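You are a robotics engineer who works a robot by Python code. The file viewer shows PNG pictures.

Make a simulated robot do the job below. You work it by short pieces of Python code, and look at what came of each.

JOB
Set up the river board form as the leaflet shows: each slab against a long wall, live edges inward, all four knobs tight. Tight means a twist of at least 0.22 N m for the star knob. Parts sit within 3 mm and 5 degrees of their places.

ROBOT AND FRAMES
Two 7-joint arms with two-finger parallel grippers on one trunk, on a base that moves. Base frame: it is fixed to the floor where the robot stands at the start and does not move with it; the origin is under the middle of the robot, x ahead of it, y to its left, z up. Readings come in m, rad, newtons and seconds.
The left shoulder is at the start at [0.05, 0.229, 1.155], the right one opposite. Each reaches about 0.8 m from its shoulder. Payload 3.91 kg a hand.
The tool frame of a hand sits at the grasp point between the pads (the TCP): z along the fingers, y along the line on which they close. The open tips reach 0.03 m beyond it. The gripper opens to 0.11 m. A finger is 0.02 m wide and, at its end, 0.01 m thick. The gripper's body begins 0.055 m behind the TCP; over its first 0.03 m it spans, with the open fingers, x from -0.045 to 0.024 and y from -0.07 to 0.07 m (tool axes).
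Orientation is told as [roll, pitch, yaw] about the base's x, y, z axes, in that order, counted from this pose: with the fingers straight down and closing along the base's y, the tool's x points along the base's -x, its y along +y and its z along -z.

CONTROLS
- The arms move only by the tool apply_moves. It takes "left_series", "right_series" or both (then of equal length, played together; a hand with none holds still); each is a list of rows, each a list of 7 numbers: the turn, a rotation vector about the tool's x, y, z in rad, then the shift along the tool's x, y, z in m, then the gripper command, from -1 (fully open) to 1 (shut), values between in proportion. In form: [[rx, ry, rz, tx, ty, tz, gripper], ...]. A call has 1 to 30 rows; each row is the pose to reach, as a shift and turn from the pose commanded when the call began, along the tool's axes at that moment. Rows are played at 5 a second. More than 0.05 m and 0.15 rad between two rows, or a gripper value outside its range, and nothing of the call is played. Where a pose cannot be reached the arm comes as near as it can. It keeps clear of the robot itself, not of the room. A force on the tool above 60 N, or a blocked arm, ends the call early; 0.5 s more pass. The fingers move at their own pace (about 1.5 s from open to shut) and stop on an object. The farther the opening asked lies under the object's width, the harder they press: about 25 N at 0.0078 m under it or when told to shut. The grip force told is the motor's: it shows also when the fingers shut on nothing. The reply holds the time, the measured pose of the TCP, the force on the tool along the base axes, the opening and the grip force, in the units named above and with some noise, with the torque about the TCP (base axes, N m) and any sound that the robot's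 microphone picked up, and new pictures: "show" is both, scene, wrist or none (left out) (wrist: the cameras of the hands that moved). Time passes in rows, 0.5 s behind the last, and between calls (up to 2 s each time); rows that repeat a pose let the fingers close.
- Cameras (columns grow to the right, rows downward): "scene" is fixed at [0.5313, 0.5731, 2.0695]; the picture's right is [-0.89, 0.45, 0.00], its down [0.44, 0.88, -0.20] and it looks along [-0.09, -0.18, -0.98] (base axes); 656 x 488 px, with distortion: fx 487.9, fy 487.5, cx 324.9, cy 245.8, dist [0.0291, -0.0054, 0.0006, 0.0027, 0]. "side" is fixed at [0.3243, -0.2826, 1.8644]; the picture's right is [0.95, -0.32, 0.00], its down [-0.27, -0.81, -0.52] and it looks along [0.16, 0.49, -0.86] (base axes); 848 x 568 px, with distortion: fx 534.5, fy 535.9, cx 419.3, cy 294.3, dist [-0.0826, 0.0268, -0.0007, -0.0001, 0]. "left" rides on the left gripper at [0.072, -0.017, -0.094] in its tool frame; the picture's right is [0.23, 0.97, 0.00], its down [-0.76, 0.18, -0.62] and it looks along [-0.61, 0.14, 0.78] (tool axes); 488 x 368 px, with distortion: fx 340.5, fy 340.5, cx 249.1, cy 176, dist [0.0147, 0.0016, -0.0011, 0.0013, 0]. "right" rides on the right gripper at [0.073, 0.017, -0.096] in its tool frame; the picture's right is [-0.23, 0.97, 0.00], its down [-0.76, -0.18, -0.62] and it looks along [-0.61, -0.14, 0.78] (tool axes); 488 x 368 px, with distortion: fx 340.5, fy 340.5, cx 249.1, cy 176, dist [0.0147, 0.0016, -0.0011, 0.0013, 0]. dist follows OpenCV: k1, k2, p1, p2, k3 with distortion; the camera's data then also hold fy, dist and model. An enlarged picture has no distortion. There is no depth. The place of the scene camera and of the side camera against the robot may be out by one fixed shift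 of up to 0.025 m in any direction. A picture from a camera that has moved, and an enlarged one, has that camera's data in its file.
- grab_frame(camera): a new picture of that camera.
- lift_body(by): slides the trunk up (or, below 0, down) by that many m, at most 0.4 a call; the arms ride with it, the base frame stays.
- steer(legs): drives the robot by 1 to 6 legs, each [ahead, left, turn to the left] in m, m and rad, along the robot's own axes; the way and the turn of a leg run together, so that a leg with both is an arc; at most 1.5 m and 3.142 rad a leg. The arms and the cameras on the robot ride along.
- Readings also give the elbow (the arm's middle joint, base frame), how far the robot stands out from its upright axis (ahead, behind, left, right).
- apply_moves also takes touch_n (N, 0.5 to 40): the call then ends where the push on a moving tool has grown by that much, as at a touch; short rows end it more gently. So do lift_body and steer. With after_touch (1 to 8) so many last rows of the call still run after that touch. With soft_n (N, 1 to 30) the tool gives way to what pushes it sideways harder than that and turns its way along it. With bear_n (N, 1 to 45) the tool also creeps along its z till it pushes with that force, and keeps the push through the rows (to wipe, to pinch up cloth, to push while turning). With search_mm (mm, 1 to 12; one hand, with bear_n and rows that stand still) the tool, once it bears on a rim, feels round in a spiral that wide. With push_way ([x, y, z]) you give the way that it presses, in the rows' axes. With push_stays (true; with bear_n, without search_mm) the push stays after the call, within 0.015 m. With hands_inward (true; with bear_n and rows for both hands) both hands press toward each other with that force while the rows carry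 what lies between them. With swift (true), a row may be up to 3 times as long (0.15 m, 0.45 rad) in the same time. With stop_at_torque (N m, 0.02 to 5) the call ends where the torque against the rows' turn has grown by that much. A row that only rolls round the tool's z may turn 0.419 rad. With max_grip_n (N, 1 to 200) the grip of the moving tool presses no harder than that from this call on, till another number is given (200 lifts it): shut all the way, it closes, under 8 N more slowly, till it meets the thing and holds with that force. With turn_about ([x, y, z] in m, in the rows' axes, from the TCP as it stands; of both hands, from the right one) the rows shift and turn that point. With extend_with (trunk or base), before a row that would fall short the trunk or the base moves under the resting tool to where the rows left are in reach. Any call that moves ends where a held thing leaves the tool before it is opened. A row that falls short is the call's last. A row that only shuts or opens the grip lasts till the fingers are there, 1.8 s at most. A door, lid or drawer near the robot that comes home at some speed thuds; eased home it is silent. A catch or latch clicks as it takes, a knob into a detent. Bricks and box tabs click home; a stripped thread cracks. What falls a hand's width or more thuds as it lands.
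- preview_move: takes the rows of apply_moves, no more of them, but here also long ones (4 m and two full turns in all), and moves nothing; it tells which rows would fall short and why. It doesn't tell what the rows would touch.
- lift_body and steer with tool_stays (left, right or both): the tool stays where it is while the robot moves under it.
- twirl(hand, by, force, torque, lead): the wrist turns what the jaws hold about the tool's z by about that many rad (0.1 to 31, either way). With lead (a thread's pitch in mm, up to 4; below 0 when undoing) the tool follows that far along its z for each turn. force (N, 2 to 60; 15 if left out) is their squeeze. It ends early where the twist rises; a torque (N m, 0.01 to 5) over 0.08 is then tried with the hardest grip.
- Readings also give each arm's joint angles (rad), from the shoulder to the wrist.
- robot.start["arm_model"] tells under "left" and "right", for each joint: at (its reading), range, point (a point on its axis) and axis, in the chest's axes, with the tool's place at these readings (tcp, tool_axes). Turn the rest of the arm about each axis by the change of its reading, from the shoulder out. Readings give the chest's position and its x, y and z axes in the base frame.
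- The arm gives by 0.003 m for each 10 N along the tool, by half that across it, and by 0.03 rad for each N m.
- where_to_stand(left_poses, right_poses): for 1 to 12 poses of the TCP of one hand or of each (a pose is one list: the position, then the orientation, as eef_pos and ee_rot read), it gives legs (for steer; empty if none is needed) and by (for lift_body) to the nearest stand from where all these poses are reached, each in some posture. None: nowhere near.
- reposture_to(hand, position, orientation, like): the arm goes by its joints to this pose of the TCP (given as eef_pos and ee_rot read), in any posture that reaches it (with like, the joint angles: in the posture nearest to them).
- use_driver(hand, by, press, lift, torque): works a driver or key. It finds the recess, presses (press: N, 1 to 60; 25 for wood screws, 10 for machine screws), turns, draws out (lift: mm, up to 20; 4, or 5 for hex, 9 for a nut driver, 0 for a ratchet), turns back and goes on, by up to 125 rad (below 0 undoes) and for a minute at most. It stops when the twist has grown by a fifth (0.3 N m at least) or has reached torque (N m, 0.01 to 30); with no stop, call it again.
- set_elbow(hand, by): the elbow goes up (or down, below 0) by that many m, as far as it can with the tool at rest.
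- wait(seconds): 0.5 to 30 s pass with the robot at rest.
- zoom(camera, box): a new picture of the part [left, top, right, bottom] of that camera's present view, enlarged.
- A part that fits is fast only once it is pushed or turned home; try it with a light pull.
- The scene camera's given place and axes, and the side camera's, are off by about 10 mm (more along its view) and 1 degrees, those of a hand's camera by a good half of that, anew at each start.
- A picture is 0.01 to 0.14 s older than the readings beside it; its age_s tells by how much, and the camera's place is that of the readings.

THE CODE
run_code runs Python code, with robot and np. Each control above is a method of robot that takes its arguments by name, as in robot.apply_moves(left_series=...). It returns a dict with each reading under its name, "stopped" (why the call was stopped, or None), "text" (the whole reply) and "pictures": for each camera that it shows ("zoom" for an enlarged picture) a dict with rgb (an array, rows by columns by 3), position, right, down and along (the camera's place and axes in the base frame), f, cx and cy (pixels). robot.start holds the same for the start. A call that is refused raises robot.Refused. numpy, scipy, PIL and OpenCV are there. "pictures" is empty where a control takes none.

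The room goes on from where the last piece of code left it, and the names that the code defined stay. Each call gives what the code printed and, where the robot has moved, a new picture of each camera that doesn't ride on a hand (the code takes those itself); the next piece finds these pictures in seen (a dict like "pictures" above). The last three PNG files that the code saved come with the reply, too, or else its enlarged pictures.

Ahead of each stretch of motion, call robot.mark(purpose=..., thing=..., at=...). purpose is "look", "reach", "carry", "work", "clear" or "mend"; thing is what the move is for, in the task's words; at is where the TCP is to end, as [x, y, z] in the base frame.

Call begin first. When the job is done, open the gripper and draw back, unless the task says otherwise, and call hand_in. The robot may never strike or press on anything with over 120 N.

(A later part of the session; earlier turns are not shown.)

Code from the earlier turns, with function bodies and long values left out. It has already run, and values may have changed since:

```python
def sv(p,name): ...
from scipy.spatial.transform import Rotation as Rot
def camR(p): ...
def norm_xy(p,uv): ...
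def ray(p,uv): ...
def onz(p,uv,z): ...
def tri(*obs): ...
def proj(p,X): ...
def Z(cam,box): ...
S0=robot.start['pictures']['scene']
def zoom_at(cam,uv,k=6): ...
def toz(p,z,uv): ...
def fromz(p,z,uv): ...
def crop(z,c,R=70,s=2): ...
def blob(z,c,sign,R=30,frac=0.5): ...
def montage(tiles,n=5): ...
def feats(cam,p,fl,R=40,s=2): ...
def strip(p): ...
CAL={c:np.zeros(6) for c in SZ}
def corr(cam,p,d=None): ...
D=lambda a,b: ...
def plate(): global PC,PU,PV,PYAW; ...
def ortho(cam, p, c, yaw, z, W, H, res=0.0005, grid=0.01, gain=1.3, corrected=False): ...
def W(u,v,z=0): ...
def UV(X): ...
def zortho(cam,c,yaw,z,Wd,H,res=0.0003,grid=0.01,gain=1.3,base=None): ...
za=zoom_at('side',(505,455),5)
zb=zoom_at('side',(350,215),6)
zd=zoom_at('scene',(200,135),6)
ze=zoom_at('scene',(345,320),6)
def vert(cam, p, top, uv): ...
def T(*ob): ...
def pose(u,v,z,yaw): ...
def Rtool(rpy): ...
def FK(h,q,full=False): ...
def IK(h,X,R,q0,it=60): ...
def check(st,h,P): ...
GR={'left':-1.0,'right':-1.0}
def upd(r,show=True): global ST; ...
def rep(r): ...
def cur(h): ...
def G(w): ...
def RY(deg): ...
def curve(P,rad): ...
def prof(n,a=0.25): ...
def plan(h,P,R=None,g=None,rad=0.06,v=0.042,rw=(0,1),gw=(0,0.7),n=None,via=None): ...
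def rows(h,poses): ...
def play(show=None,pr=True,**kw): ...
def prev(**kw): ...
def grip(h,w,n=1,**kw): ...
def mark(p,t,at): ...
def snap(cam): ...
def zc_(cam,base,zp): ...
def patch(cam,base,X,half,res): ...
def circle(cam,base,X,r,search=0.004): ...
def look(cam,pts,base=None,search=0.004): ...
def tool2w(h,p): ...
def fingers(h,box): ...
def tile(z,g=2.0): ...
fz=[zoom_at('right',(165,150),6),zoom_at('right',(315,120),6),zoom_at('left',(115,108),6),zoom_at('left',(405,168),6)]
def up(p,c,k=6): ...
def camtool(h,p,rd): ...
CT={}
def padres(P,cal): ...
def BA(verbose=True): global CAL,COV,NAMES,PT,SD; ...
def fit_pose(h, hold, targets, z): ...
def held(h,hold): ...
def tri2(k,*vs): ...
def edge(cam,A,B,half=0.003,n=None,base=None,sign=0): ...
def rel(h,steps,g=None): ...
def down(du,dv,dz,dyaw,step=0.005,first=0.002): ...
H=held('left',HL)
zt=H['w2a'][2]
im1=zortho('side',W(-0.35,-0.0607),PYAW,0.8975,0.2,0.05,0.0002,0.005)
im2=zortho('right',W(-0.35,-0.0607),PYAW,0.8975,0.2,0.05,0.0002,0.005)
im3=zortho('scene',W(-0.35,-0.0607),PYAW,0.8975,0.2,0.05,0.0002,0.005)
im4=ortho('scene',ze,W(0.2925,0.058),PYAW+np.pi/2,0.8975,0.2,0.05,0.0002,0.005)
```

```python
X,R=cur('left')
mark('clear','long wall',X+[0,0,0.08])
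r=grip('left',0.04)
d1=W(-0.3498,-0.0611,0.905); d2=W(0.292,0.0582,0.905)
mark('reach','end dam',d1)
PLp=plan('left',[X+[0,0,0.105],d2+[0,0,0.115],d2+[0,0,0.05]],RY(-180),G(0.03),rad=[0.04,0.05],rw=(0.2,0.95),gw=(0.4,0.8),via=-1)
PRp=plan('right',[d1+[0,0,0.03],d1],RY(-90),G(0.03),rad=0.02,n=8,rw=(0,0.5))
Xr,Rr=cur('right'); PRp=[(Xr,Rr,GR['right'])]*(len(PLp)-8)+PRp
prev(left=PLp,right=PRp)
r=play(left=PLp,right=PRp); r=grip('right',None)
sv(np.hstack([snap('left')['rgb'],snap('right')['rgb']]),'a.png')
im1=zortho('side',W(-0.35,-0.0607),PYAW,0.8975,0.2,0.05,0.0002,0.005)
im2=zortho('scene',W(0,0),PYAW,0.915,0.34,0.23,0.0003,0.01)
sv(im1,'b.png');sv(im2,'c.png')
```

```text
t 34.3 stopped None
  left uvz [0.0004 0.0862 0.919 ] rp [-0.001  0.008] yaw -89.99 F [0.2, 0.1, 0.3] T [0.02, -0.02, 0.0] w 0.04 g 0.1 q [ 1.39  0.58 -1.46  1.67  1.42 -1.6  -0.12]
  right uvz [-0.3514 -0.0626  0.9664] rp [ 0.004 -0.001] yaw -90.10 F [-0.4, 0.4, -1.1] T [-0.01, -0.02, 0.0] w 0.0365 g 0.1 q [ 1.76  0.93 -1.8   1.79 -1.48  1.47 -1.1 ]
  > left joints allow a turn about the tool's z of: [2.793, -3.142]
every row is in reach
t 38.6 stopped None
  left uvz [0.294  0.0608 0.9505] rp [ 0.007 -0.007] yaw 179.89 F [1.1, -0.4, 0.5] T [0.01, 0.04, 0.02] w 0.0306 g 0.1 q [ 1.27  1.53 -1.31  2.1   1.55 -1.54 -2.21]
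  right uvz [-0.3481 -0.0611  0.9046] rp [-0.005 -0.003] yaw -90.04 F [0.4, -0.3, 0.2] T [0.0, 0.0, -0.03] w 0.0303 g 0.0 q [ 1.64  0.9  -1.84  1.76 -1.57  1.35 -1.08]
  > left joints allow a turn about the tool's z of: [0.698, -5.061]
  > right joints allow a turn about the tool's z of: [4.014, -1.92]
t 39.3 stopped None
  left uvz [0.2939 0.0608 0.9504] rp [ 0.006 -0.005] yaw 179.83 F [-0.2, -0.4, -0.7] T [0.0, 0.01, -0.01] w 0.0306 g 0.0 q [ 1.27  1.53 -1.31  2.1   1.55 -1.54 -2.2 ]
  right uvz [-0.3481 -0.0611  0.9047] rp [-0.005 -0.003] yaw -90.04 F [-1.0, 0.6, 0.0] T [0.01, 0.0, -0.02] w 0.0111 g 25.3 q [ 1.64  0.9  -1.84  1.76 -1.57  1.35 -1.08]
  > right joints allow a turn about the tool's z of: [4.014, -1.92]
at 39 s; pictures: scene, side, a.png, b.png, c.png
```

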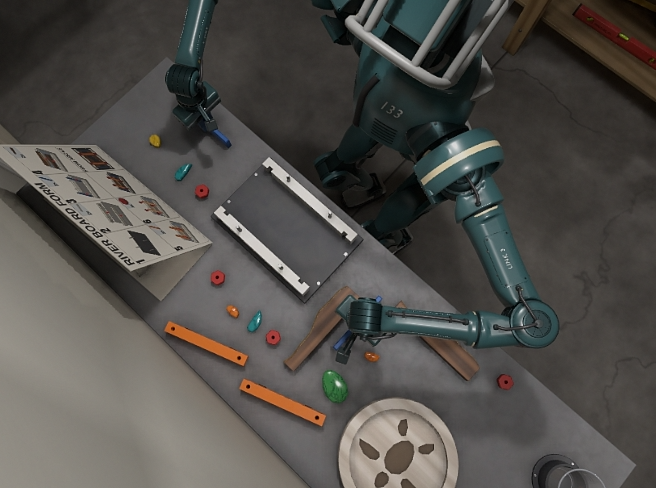

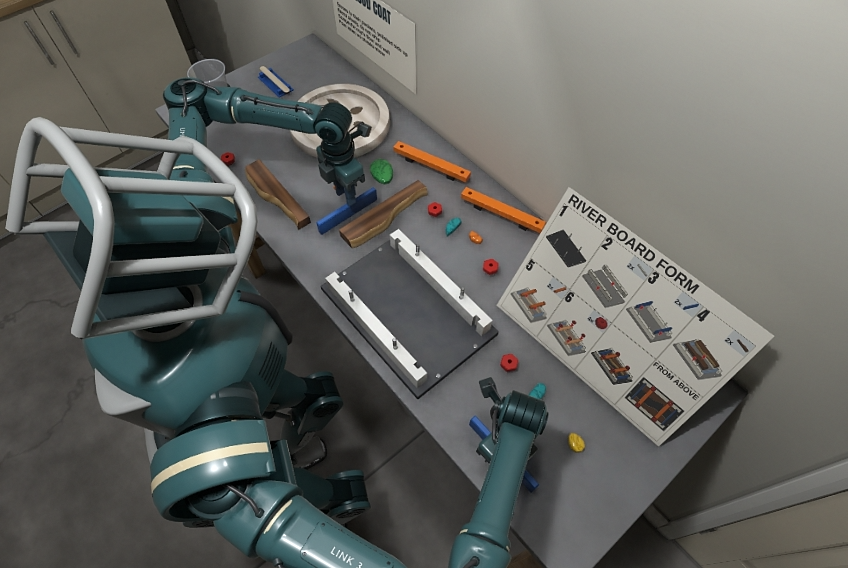

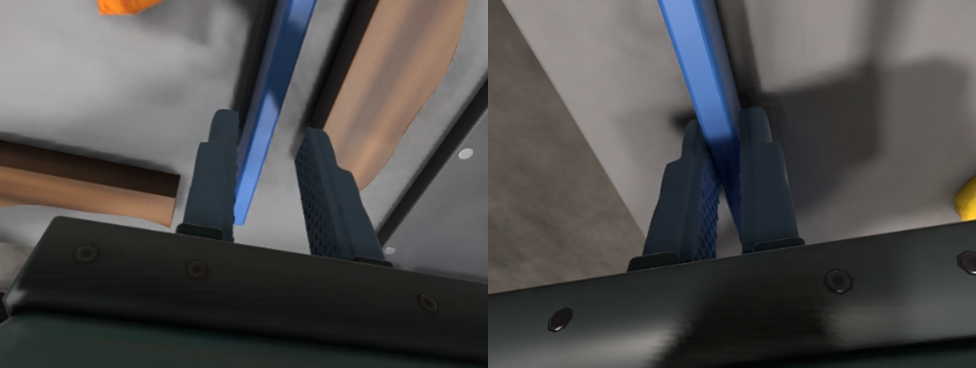

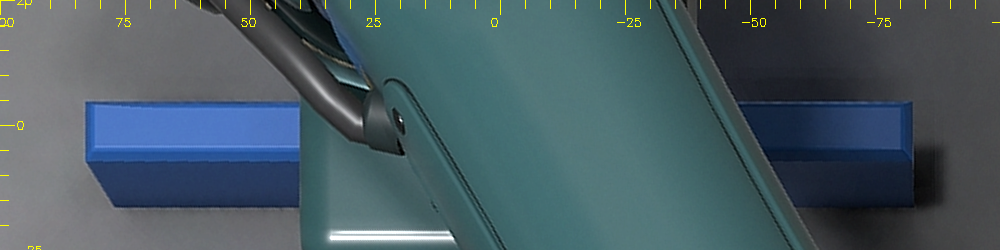

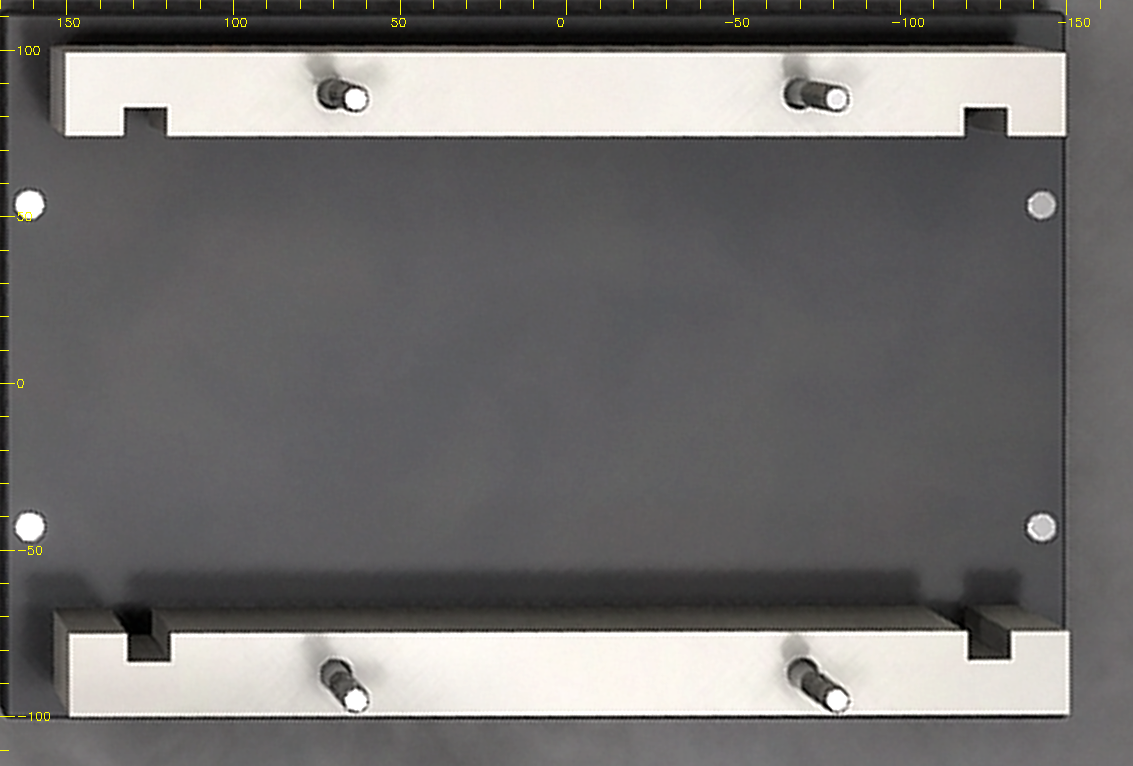

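```python
def grooves(zt=0.9145):
    out={}
    for su in(-1,1):
        for sv_ in(-1,1):
            a=edge('scene',W(su*0.1193,sv_*0.0765,zt),W(su*0.1193,sv_*0.081,zt),0.002); b=edge('scene',W(su*0.1325,sv_*0.0765,zt),W(su*0.1325,sv_*0.081,zt),0.002)
            c=edge('scene',W(su*0.122,sv_*0.083,zt),W(su*0.130,sv_*0.083,zt),0.002)
            out[su,sv_]=(UV(np.mean(a,0))[0],UV(np.mean(b,0))[0],UV(np.mean(c,0))[1])
    return out
GV=grooves(); print({k:np.round(np.array(v)*1000,2) for k,v in GV.items()})
edge('side',W(-0.15,-0.097,0.9145),W(-0.15,-0.078,0.9145));edge('scene',W(-0.1505,-0.097,0.9145),W(-0.1505,-0.078,0.9145),0.002)
edge('side',W(-0.15,0.097,0.9145),W(-0.15,0.078,0.9145));edge('scene',W(-0.15,0.097,0.9145),W(-0.15,0.078,0.9145),0.002)
sv(np.zeros((8,8,3),np.uint8),'a.png')
```

```text
scene edge [-120.   -76.5  914.5] [-120.   -81.   914.5] scatter 0.01
scene edge [-133.2  -76.5  914.5] [-133.2  -81.   914.5] scatter 0.00
scene edge [-122.   -83.   914.5] [-130.   -83.   914.5] scatter 0.01
scene edge [-119.    76.5  914.5] [-119.1   81.   914.5] scatter 0.00
scene edge [-132.2   76.5  914.5] [-132.2   81.   914.5] scatter 0.01
scene edge [-122.    82.8  914.5] [-130.    82.8  914.5] scatter 0.00
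scene edge [118.9 -76.5 914.5] [118.9 -81.  914.5] scatter 0.01
scene edge [132.1 -76.5 914.5] [132.1 -81.  914.5] scatter 0.01
scene edge [122.  -83.6 914.5] [130.  -83.7 914.5] scatter 0.01
scene edge [120.1  76.5 914.5] [120.   81.  914.5] scatter 0.01
scene edge [133.1  76.5 914.5] [133.1  81.  914.5] scatter 0.01
scene edge [122.   82.8 914.5] [130.   82.8 914.5] scatter 0.01
{(-1, -1): array([-120.  , -133.21,  -83.04]), (-1, 1): array([-119.05, -132.22,   82.81]), (1, -1): array([118.92, 132.11, -83.66]), (1, 1): array([120.04, 133.11,  82.79])}
side edge [-150.3  -97.   914.5] [-150.2  -78.   914.5] scatter 0.01
scene edge [-150.7  -97.   914.5] [-150.6  -78.   914.5] scatter 0.01
side edge [-149.3   97.   914.5] [-149.3   78.   914.5] scatter 0.01
scene edge [-149.6   97.   914.5] [-149.6   78.   914.5] scatter 0.01
at 39 s; pictures: a.png
```

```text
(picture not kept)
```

```python
X,R=cur('right')
HD={'a':R.T@(W(-0.3498-0.0825,-0.0615,0.899)-X),'b':R.T@(W(-0.3498+0.0825,-0.0615,0.899)-X)}; print(HD)
Xt,Rt=fit_pose('right',HD,(W(-0.1256,0.0828),W(-0.1266,-0.083)),0.967); print(UV(Xt),np.degrees(np.arctan2(-Rt[1,0],-Rt[0,0])-PYAW))
mark('carry','end dam',[Xt[0],Xt[1],0.92])
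P=plan('right',[X+[0,0,0.10],Xt+[0,0,0.04],Xt],Rt,rad=[0.07,0.03],rw=(0.08,0.85),via=1)
prev(right=P); r=play(right=P)
H=held('right',HD); print({k:UV(v) for k,v in H.items()}); zt=H['a'][2]-0.0015
sv(np.vstack([zortho(c,W(-0.126,0),PYAW+np.pi/2,zt,0.22,0.06,0.0002,0.005) for c in('scene','side')]),'a.png')
```

```text
{'a': array([-0.0841, -0.0004,  0.006 ]), 'b': array([ 0.0809, -0.0005,  0.0055])}
[-0.1257 -0.0017  0.967 ] 0.30138695331363785
every row is in reach
t 43.3 stopped None
  left uvz [0.2936 0.0608 0.9504] rp [ 0.007 -0.005] yaw 179.83 F [-0.1, -0.7, 0.1] T [0.02, 0.02, 0.01] w 0.0306 g 0.0 q [ 1.28  1.53 -1.31  2.1   1.55 -1.55 -2.2 ]
  right uvz [-0.1258 -0.0032  0.9667] rp [ 0.004 -0.006] yaw 0.31 F [0.1, 0.3, -1.1] T [-0.01, 0.0, 0.02] w 0.0111 g 25.5 q [ 1.68  0.33 -1.69  1.68 -1.48  1.47 -2.18]
  > right joints allow a turn about the tool's z of: [5.236, -0.698]
{'a': array([-0.1257,  0.081 ,  0.9612]), 'b': array([-0.1267, -0.084 ,  0.9608])}
at 43 s; pictures: scene, side, a.png
```

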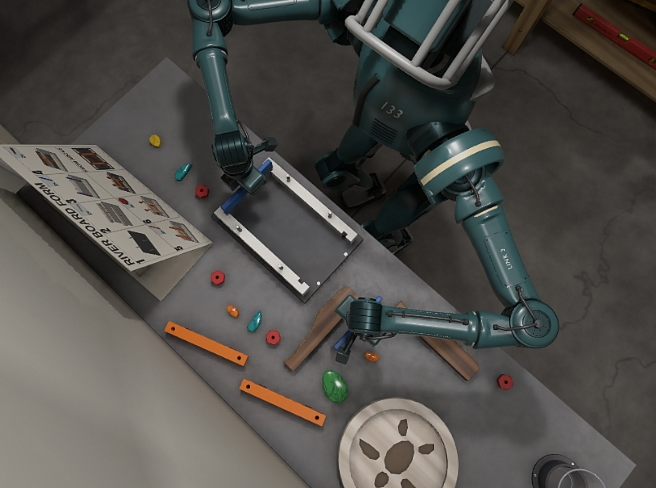

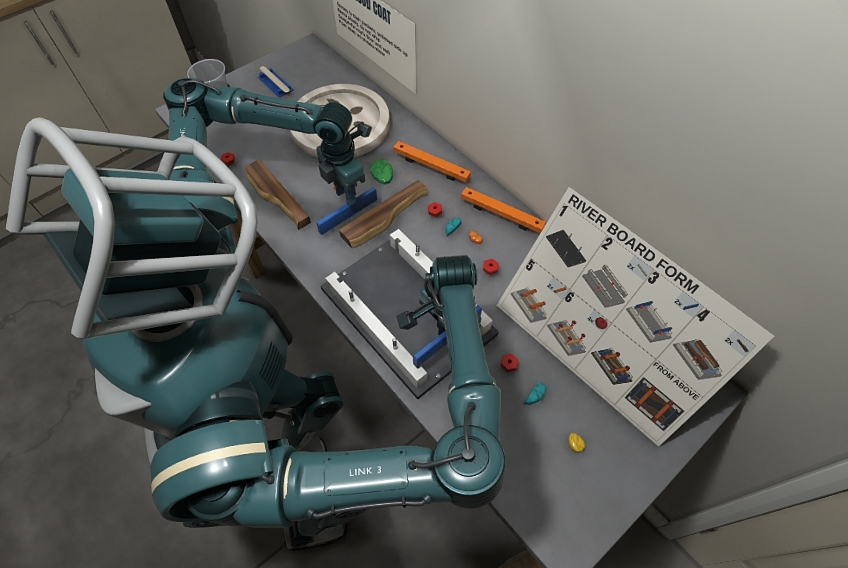

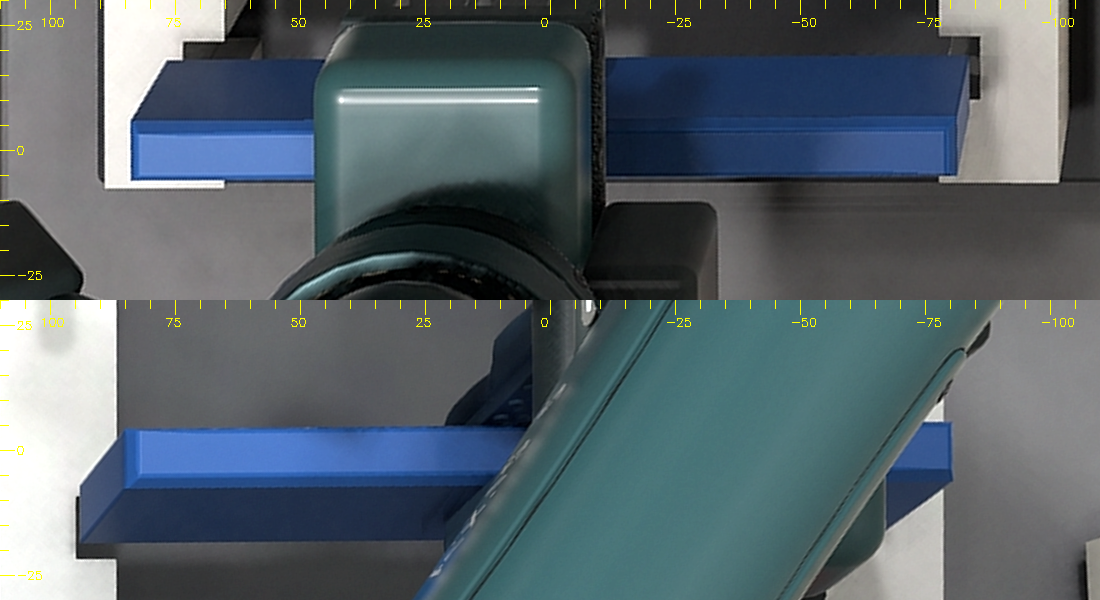

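```python
r=play(right=rel('right',down(0.0002,0.0015,-0.050,-0.05,step=0.004,first=0.001)),touch_n=8)
sv(np.vstack([zortho(c,W(-0.126,0),PYAW+np.pi/2,0.912,0.22,0.06,0.0002,0.005) for c in('scene','side')]),'a.png')
```

```text
t 46.9 stopped stopped in row 14 (right hand): the force on the tool changed by as much as was asked; the commanded pose now lies on the row's line, as far along as the tool got
  left uvz [0.2937 0.0607 0.9503] rp [ 0.006 -0.004] yaw 179.77 F [0.0, 0.1, 0.6] T [-0.02, 0.0, 0.04] w 0.0306 g 0.1 q [ 1.28  1.53 -1.31  2.1   1.55 -1.55 -2.2 ]
  right uvz [-0.1266  0.0001  0.9215] rp [ 0.004 -0.006] yaw 0.31 F [-0.2, -0.7, 1.4] T [-0.02, 0.11, -0.02] w 0.0111 g 24.8 q [ 1.63  0.31 -1.77  1.66 -1.54  1.38 -2.18]
  > right joints allow a turn about the tool's z of: [5.236, -0.698]
  > stopped in row 14 (right hand): the force on the tool changed by as much as was asked; the commanded pose now lies on the row's line, as far along as the tool got
at 47 s; pictures: scene, side, a.png
```

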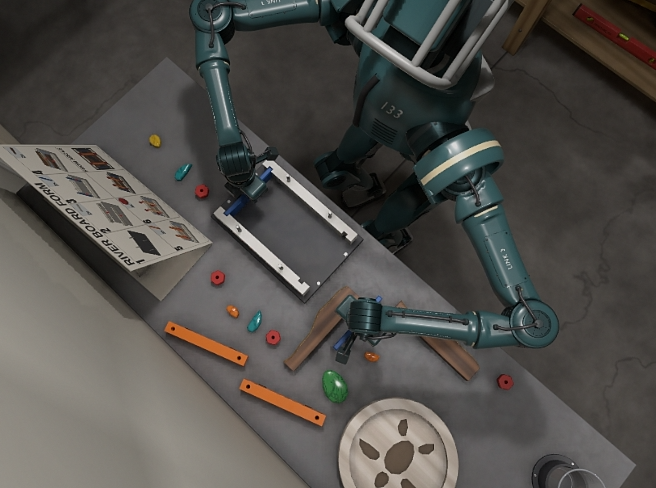

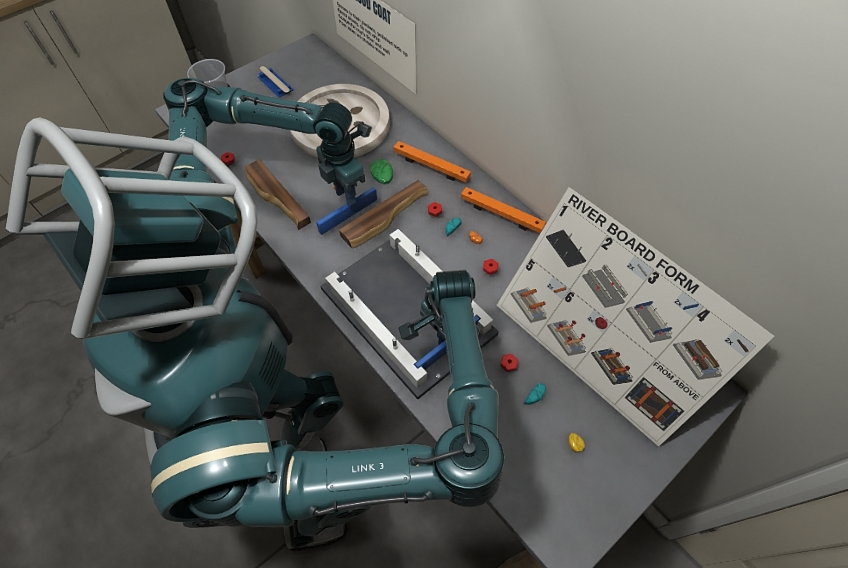

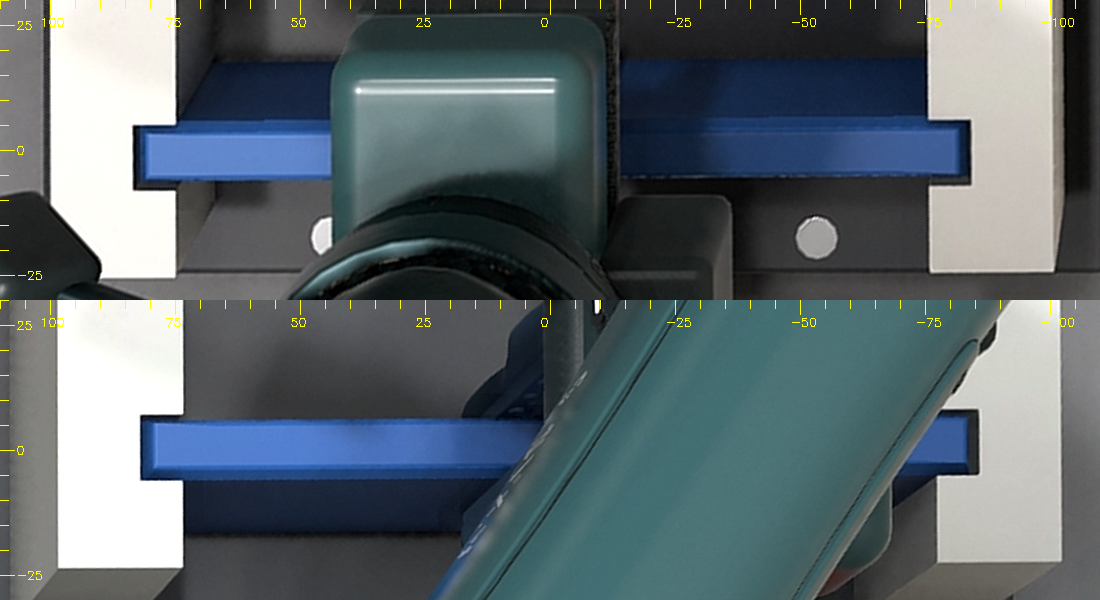

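```python
X,R=cur('right'); park=W(-0.30,-0.01,1.02)
mark('clear','end dam',park)
r=grip('right',0.03)
PRp=plan('right',[X+[0,0,0.09],park],RY(-30),G(0.05),rad=0.05,rw=(0.35,1),gw=(0.45,1))
mark('reach','end dam',d2)
PLp=plan('left',[d2+[0,0,0.025],d2],RY(-180),G(0.03),rad=0.02,n=7,rw=(0,0.5))
Xl_,Rl_=cur('left'); PLp=[(Xl_,Rl_,GR['left'])]*(len(PRp)-7)+PLp
r=play(left=PLp,right=PRp); r=grip('left',None)
sv(np.vstack([zortho(c,W(0.292,0.058),PYAW+np.pi/2,0.8957,0.22,0.06,0.0002,0.005) for c in('scene','side')]),'a.png')
GV=grooves(); print({k:np.round(np.array(v)*1000,2) for k,v in GV.items()})
```

```text
t 47.7 stopped None
  left uvz [0.2936 0.0608 0.9504] rp [ 0.005 -0.004] yaw 179.83 F [0.7, 0.1, 0.7] T [0.01, 0.0, 0.03] w 0.0306 g 0.0 q [ 1.28  1.53 -1.31  2.1   1.55 -1.55 -2.2 ]
  right uvz [-0.1265  0.0002  0.9215] rp [ 0.004 -0.006] yaw 0.31 F [0.3, -0.2, -0.2] T [-0.02, -0.01, -0.02] w 0.0301 g 0.0 q [ 1.63  0.31 -1.77  1.66 -1.54  1.38 -2.18]
  > right joints allow a turn about the tool's z of: [5.236, -0.698]
t 49.7 stopped None
  left uvz [0.2916 0.0565 0.9053] rp [ 0.    -0.002] yaw 179.95 F [0.1, 0.1, -0.7] T [0.01, -0.01, 0.01] w 0.0306 g 0.1 q [ 1.19  1.52 -1.37  2.1   1.46 -1.43 -2.18]
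  right uvz [-0.2992 -0.0103  1.0195] rp [0.001 0.003] yaw -30.34 F [0.3, 0.6, 0.2] T [0.01, 0.02, -0.02] w 0.0501 g 0.0 q [ 1.8   0.7  -1.71  1.62 -1.39  1.58 -2.07]
  > left joints allow a turn about the tool's z of: [0.698, -5.061]
  > right joints allow a turn about the tool's z of: [5.236, -0.873]
t 50.5 stopped None
  left uvz [0.2914 0.0565 0.9053] rp [ 0.    -0.002] yaw 179.95 F [-0.6, 0.3, 0.6] T [-0.01, 0.01, -0.02] w 0.011 g 25.3 q [ 1.19  1.52 -1.37  2.1   1.46 -1.43 -2.18]
  right uvz [-0.2995 -0.0114  1.0207] rp [-0.002  0.003] yaw -30.28 F [0.2, -0.2, -0.2] T [0.02, 0.02, -0.01] w 0.0501 g 0.0 q [ 1.8   0.7  -1.71  1.62 -1.39  1.58 -2.07]
  > left joints allow a turn about the tool's z of: [0.698, -5.061]
scene edge [-119.9  -76.5  914.5] [-119.8  -81.   914.5] scatter 0.00
scene edge [-133.1  -76.5  914.5] [-133.1  -81.   914.5] scatter 0.00
scene edge [-122.   -83.   914.5] [-130.   -83.   914.5] scatter 0.01
scene edge [-119.    76.5  914.5] [-118.9   81.   914.5] scatter 0.01
scene edge [-132.1   76.5  914.5] [-132.1   81.   914.5] scatter 0.00
scene edge [-122.    84.4  914.5] [-130.    84.4  914.5] scatter 0.02
scene edge [119.1 -76.5 914.5] [119.1 -81.  914.5] scatter 0.01
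scene edge [132.3 -76.5 914.5] [132.2 -81.  914.5] scatter 0.02
scene edge [122.  -83.7 914.5] [130.  -83.7 914.5] scatter 0.01
scene edge [120.1  76.5 914.5] [120.2  81.  914.5] scatter 0.01
scene edge [133.2  76.5 914.5] [133.2  81.  914.5] scatter 0.01
scene edge [122.   82.6 914.5] [130.   82.5 914.5] scatter 0.01
{(-1, -1): array([-119.85, -133.05,  -83.02]), (-1, 1): array([-118.92, -132.14,   84.4 ]), (1, -1): array([119.06, 132.24, -83.67]), (1, 1): array([120.16, 133.22,  82.59])}
at 51 s; pictures: scene, side, a.png
```

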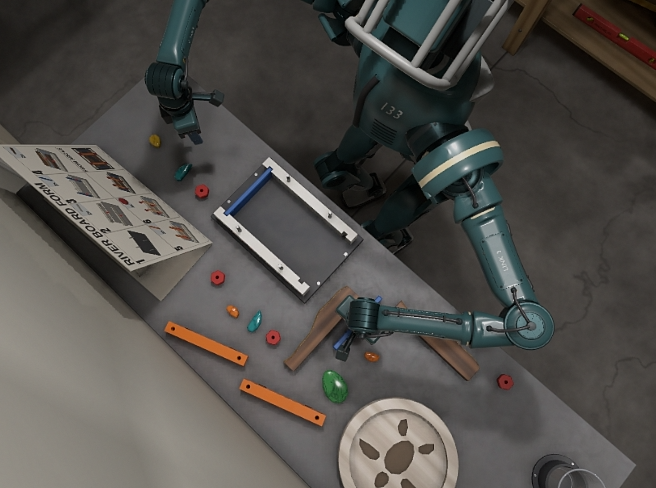

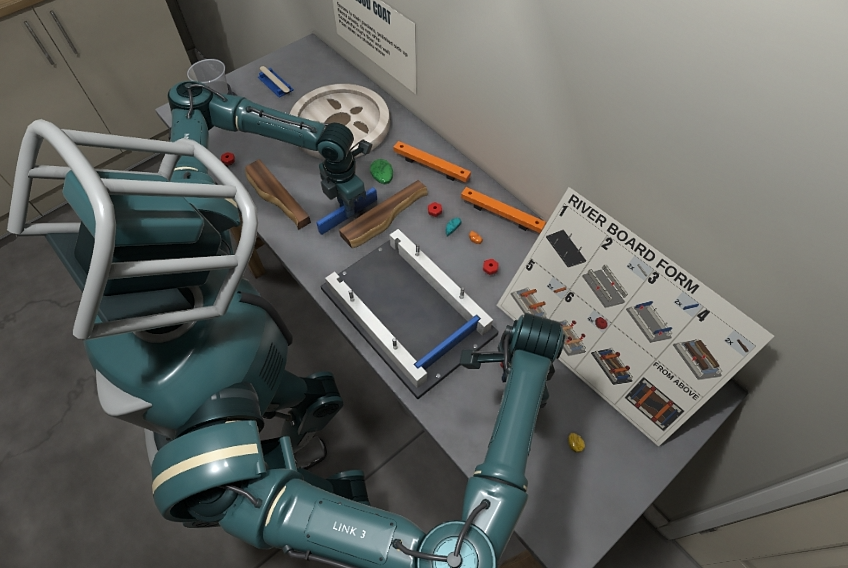

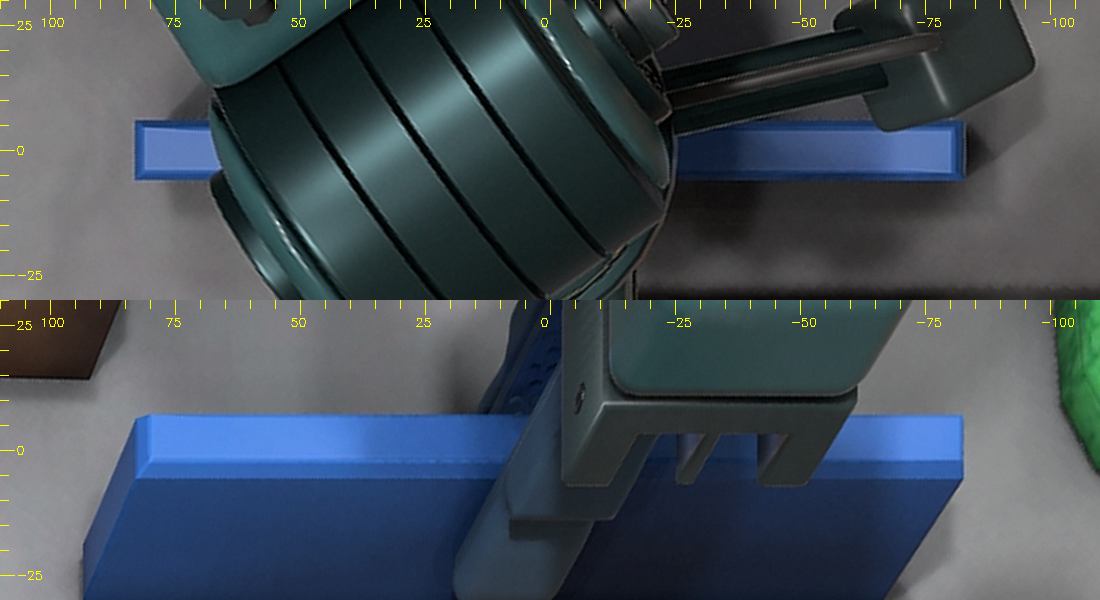

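```python
X,R=cur('left')
HD={'a':R.T@(W(0.2920,0.058-0.0825,0.8972)-X),'b':R.T@(W(0.2918,0.058+0.0825,0.8972)-X)}; print(HD)
Xt,Rt=fit_pose('left',HD,(W(0.12565,-0.08367),W(0.1267,0.0826)),0.967); print(UV(Xt),np.degrees(np.arctan2(-Rt[1,0],-Rt[0,0])-PYAW))
mark('carry','end dam',[Xt[0],Xt[1],0.921])
P=plan('left',[X+[0,0,0.09],Xt+[0,0,0.028],Xt],Rt,rad=[0.06,0.025],v=0.035)
prev(left=P); r=play(left=P)
H=held('left',HD); print({k:UV(v) for k,v in H.items()}); zt=H['a'][2]-0.0015
sv(np.vstack([zortho(c,W(0.126,0),PYAW+np.pi/2,zt,0.22,0.06,0.0002,0.005) for c in('scene','side')]),'a.png')
```

```text
{'a': array([-0.081 , -0.0005,  0.0083]), 'b': array([ 0.084 , -0.0005,  0.0079])}
[ 0.1257 -0.002   0.967 ] -179.6237218642486
every row is in reach
t 52.9 stopped None
  left uvz [0.1247 0.0001 0.9683] rp [-0.003  0.   ] yaw -179.54 F [0.4, 0.0, -0.7] T [-0.01, 0.01, -0.03] w 0.011 g 24.8 q [ 1.35  1.02 -1.3   2.25  1.53 -1.7  -1.56]
  right uvz [-0.2992 -0.011   1.0205] rp [-0.002  0.003] yaw -30.28 F [0.1, -0.4, 0.0] T [-0.01, -0.01, 0.01] w 0.0501 g 0.0 q [ 1.8   0.7  -1.71  1.63 -1.4   1.57 -2.07]
  > left joints allow a turn about the tool's z of: [1.396, -4.538]
{'a': array([ 0.1245, -0.0809,  0.96  ]), 'b': array([0.1258, 0.0841, 0.9604])}
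at 53 s; pictures: scene, side, a.png
```

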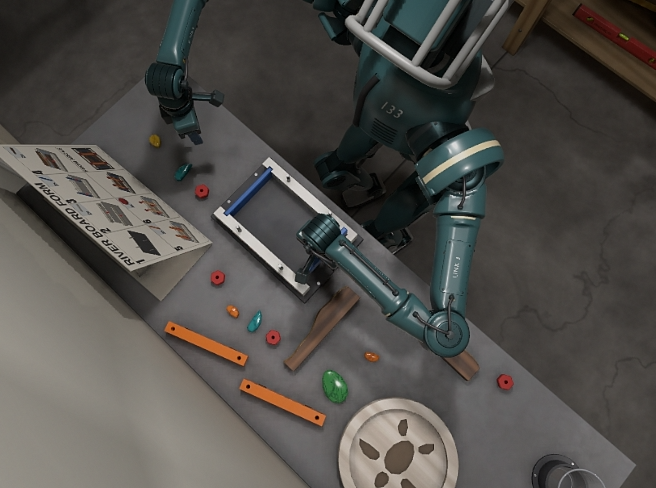

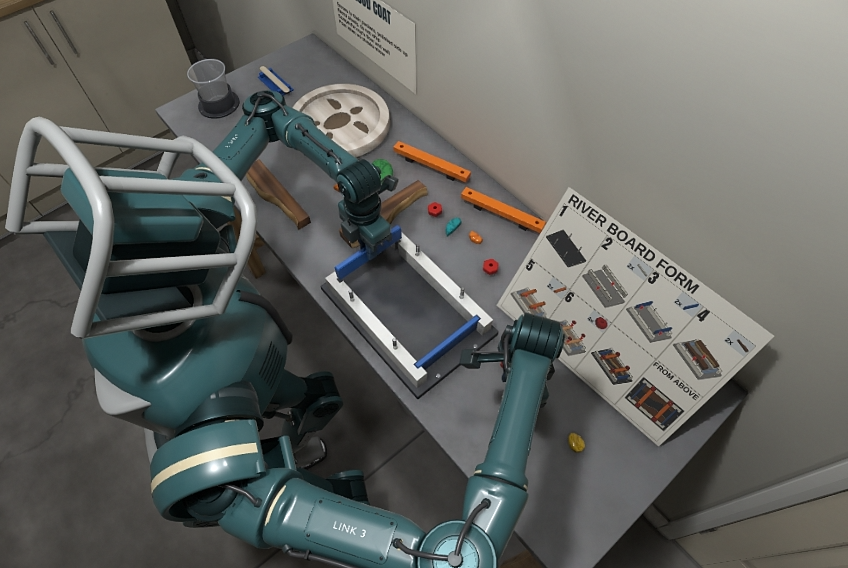

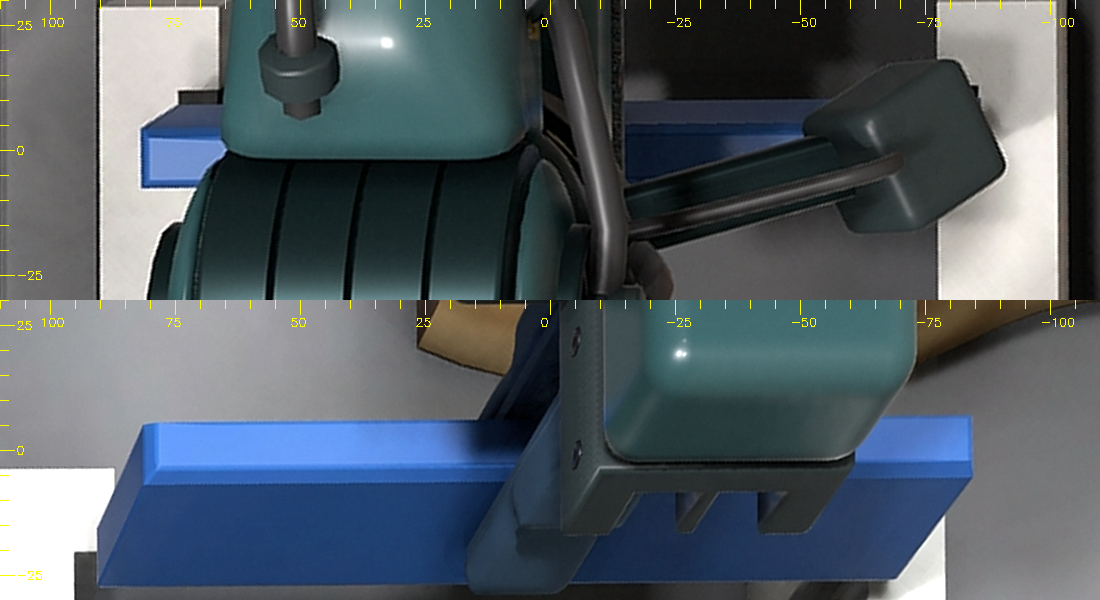

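```python
r=play(left=rel('left',down(0.0008,-0.0016,-0.051,-0.15,step=0.004,first=0.001)),touch_n=8)
sv(np.vstack([zortho(c,W(0.126,0),PYAW+np.pi/2,0.9145,0.22,0.06,0.0002,0.005) for c in('scene','side')]),'a.png')
```

```text
t 56.4 stopped stopped in row 14 (left hand): the force on the tool changed by as much as was asked; the commanded pose now lies on the row's line, as far along as the tool got
  left uvz [ 0.1256 -0.0021  0.9218] rp [-0.001  0.   ] yaw -179.65 F [-0.3, 0.0, 1.2] T [-0.01, -0.05, 0.02] w 0.011 g 24.9 q [ 1.24  1.03 -1.36  2.24  1.39 -1.62 -1.57]
  right uvz [-0.2994 -0.0112  1.0204] rp [-0.002  0.003] yaw -30.28 F [0.2, -0.9, 0.1] T [-0.03, 0.0, 0.01] w 0.0501 g 0.0 q [ 1.8   0.7  -1.71  1.63 -1.4   1.57 -2.07]
  > left joints allow a turn about the tool's z of: [1.396, -4.538]
  > stopped in row 14 (left hand): the force on the tool changed by as much as was asked; the commanded pose now lies on the row's line, as far along as the tool got
at 56 s; pictures: scene, side, a.png
```

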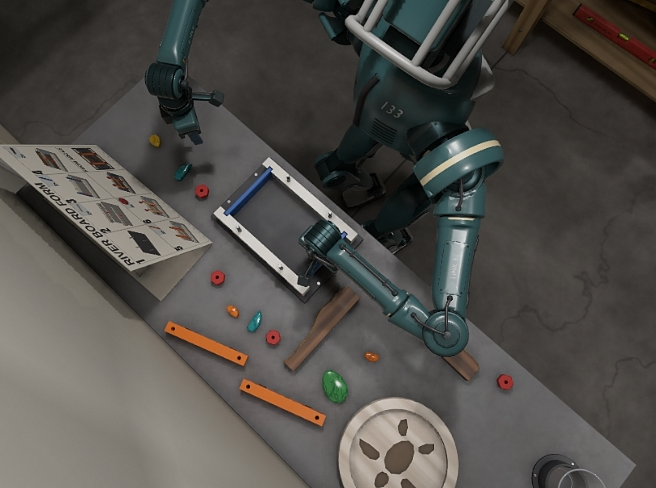

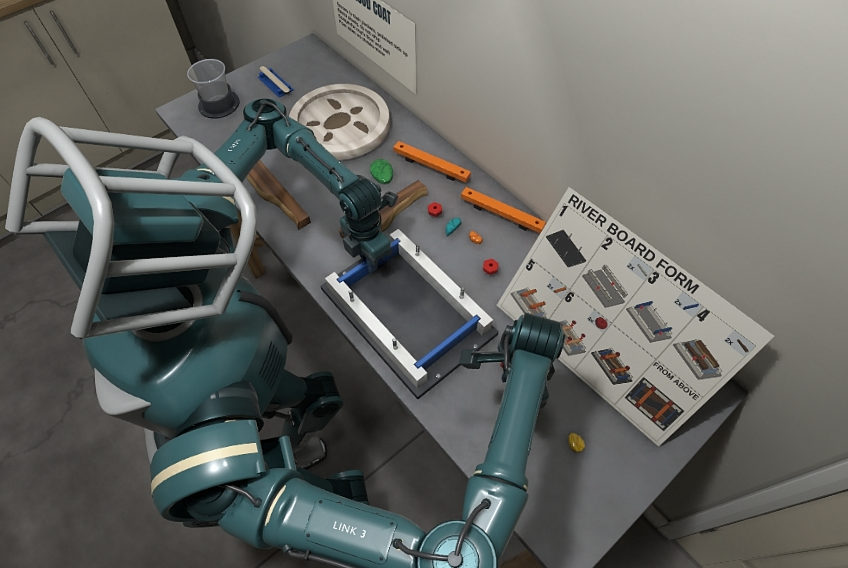

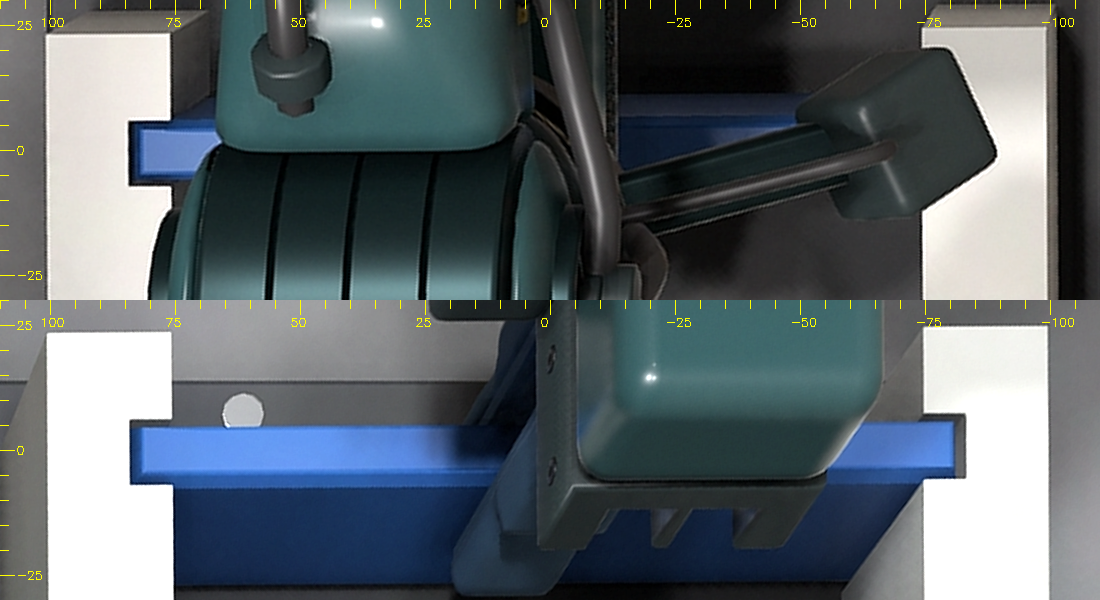

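```python
def fing(h,z,uv,w):
    t,R=CT[h];d=CAL[h];o=t+R@d[:3];xy=norm_xy(z,uv)[0];dd=R@Rot.from_rotvec(d[3:]).as_matrix()@np.r_[xy,1];X=o+dd*(0.009-o[0])/dd[0];return abs(X[1])-w/2,X[2]
print(fing('right',fz[1],(395,257),0.044),fing('right',fz[1],(316,257),0.044),fing('right',fz[1],(442,370),0.044),fing('left',fz[2],(76,253),0.11),fing('left',fz[2],(175,251),0.11))
zs=0.8823
a=zortho('scene',W(0.232,0.125),PYAW+np.pi/2,zs,0.27,0.08,0.00025,0.005)
b=ortho('scene',S0,W(0.452,-0.04),PYAW,zs,0.27,0.08,0.00025,0.005)
c=zortho('side',W(0.452,-0.04),PYAW,zs,0.27,0.08,0.00025,0.005)
sv(np.vstack([a,b,c]),'a.png')
e1=edge('scene',W(0.256,0.015,zs),W(0.256,0.235,zs)); edge('scene',W(0.22,0.0075,zs),W(0.252,0.0075,zs)); edge('scene',W(0.23,0.2445,zs),W(0.252,0.2445,zs),0.002)
```

```text
(np.float64(0.01496311055495566), np.float64(0.0020919249237197624)) (np.float64(0.010810228576446125), np.float64(0.0036921548462695714)) (np.float64(0.014953883181401464), np.float64(-0.009340887846991497)) (np.float64(0.015082251722492925), np.float64(0.0021038511017372474)) (np.float64(0.010157268875990784), np.float64(0.004422700061602822))
scene edge [255.8  15.  882.3] [255.8 235.  882.3] scatter 0.03
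scene edge [220.    7.7 882.3] [252.    7.7 882.3] scatter 0.03
scene edge [230.  245.1 882.3] [252.  245.1 882.3] scatter 0.02
at 56 s; pictures: a.png
```

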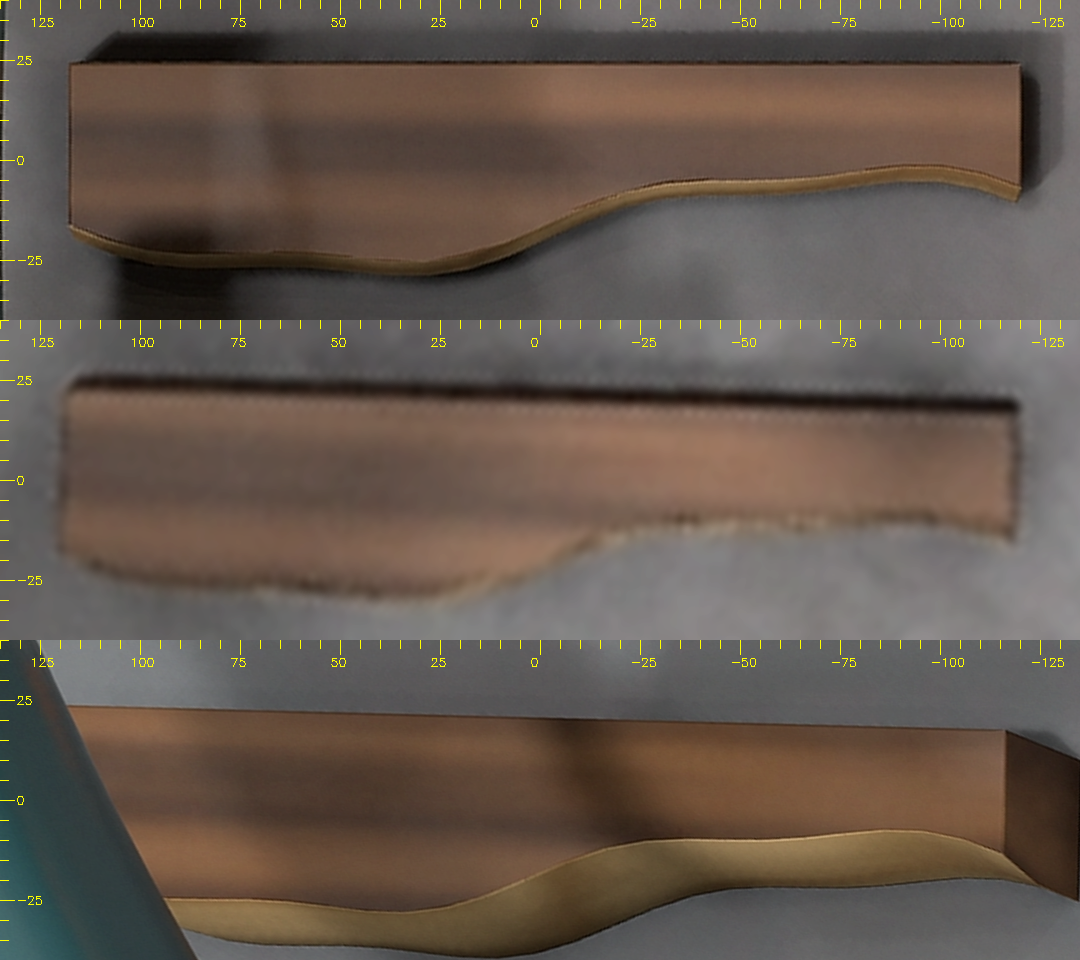

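```python
X,R=cur('left')
mark('clear','end dam',X+[0,0,0.05])
r=grip('left',0.03)
s1=W(0.2288,0.097,0.894)
mark('reach','slab',s1)
P=plan('left',[X+[0,0,0.06],s1+[0,0,0.088],s1+[0,0,0.045],s1],RY(-180),G(0.074),rad=[0.03,0.04,0.01],v=0.028,gw=(0.2,0.55))
r=play(left=P); r=grip('left',None)
sv(snap('left'),'b.png')
sv(np.vstack([zortho(c,W(0.232,0.125),PYAW+np.pi/2,zs,0.27,0.08,0.00025,0.005) for c in('scene','side')]),'a.png')
```

```text
t 57.0 stopped None
  left uvz [ 0.1257 -0.002   0.9217] rp [-0.001  0.   ] yaw -179.54 F [0.2, 0.4, -0.4] T [0.02, 0.03, 0.03] w 0.0303 g 0.0 q [ 1.24  1.03 -1.36  2.24  1.39 -1.62 -1.57]
  right uvz [-0.2993 -0.0111  1.0205] rp [-0.002  0.003] yaw -30.28 F [0.5, 0.4, 0.0] T [0.0, 0.0, 0.0] w 0.0501 g 0.0 q [ 1.8   0.7  -1.71  1.63 -1.4   1.57 -2.07]
  > left joints allow a turn about the tool's z of: [1.396, -4.538]
t 59.8 stopped None
  left uvz [0.2292 0.0978 0.8939] rp [ 0.001 -0.001] yaw 179.95 F [0.4, 0.7, 0.4] T [0.0, 0.0, 0.0] w 0.0744 g 0.1 q [ 1.19  1.25 -1.35  1.94  1.41 -1.48 -2.09]
  right uvz [-0.2993 -0.0111  1.0205] rp [-0.002  0.003] yaw -30.28 F [-0.6, -0.3, -1.4] T [0.0, 0.0, 0.01] w 0.0501 g 0.0 q [ 1.8   0.7  -1.71  1.63 -1.4   1.57 -2.07]
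  > left joints allow a turn about the tool's z of: [0.873, -5.061]
t 60.9 stopped None
  left uvz [0.2293 0.0979 0.8937] rp [ 0.001 -0.001] yaw 179.95 F [-0.7, -0.2, -0.2] T [0.02, 0.0, -0.02] w 0.053 g 25.0 q [ 1.19  1.25 -1.35  1.94  1.41 -1.48 -2.09]
  right uvz [-0.2993 -0.0111  1.0204] rp [-0.002  0.003] yaw -30.28 F [0.1, 1.0, 0.0] T [-0.04, 0.01, 0.04] w 0.0501 g 0.0 q [ 1.8   0.7  -1.71  1.63 -1.4   1.57 -2.07]
  > left joints allow a turn about the tool's z of: [0.873, -5.061]
at 61 s; pictures: scene, side, b.png, a.png
```

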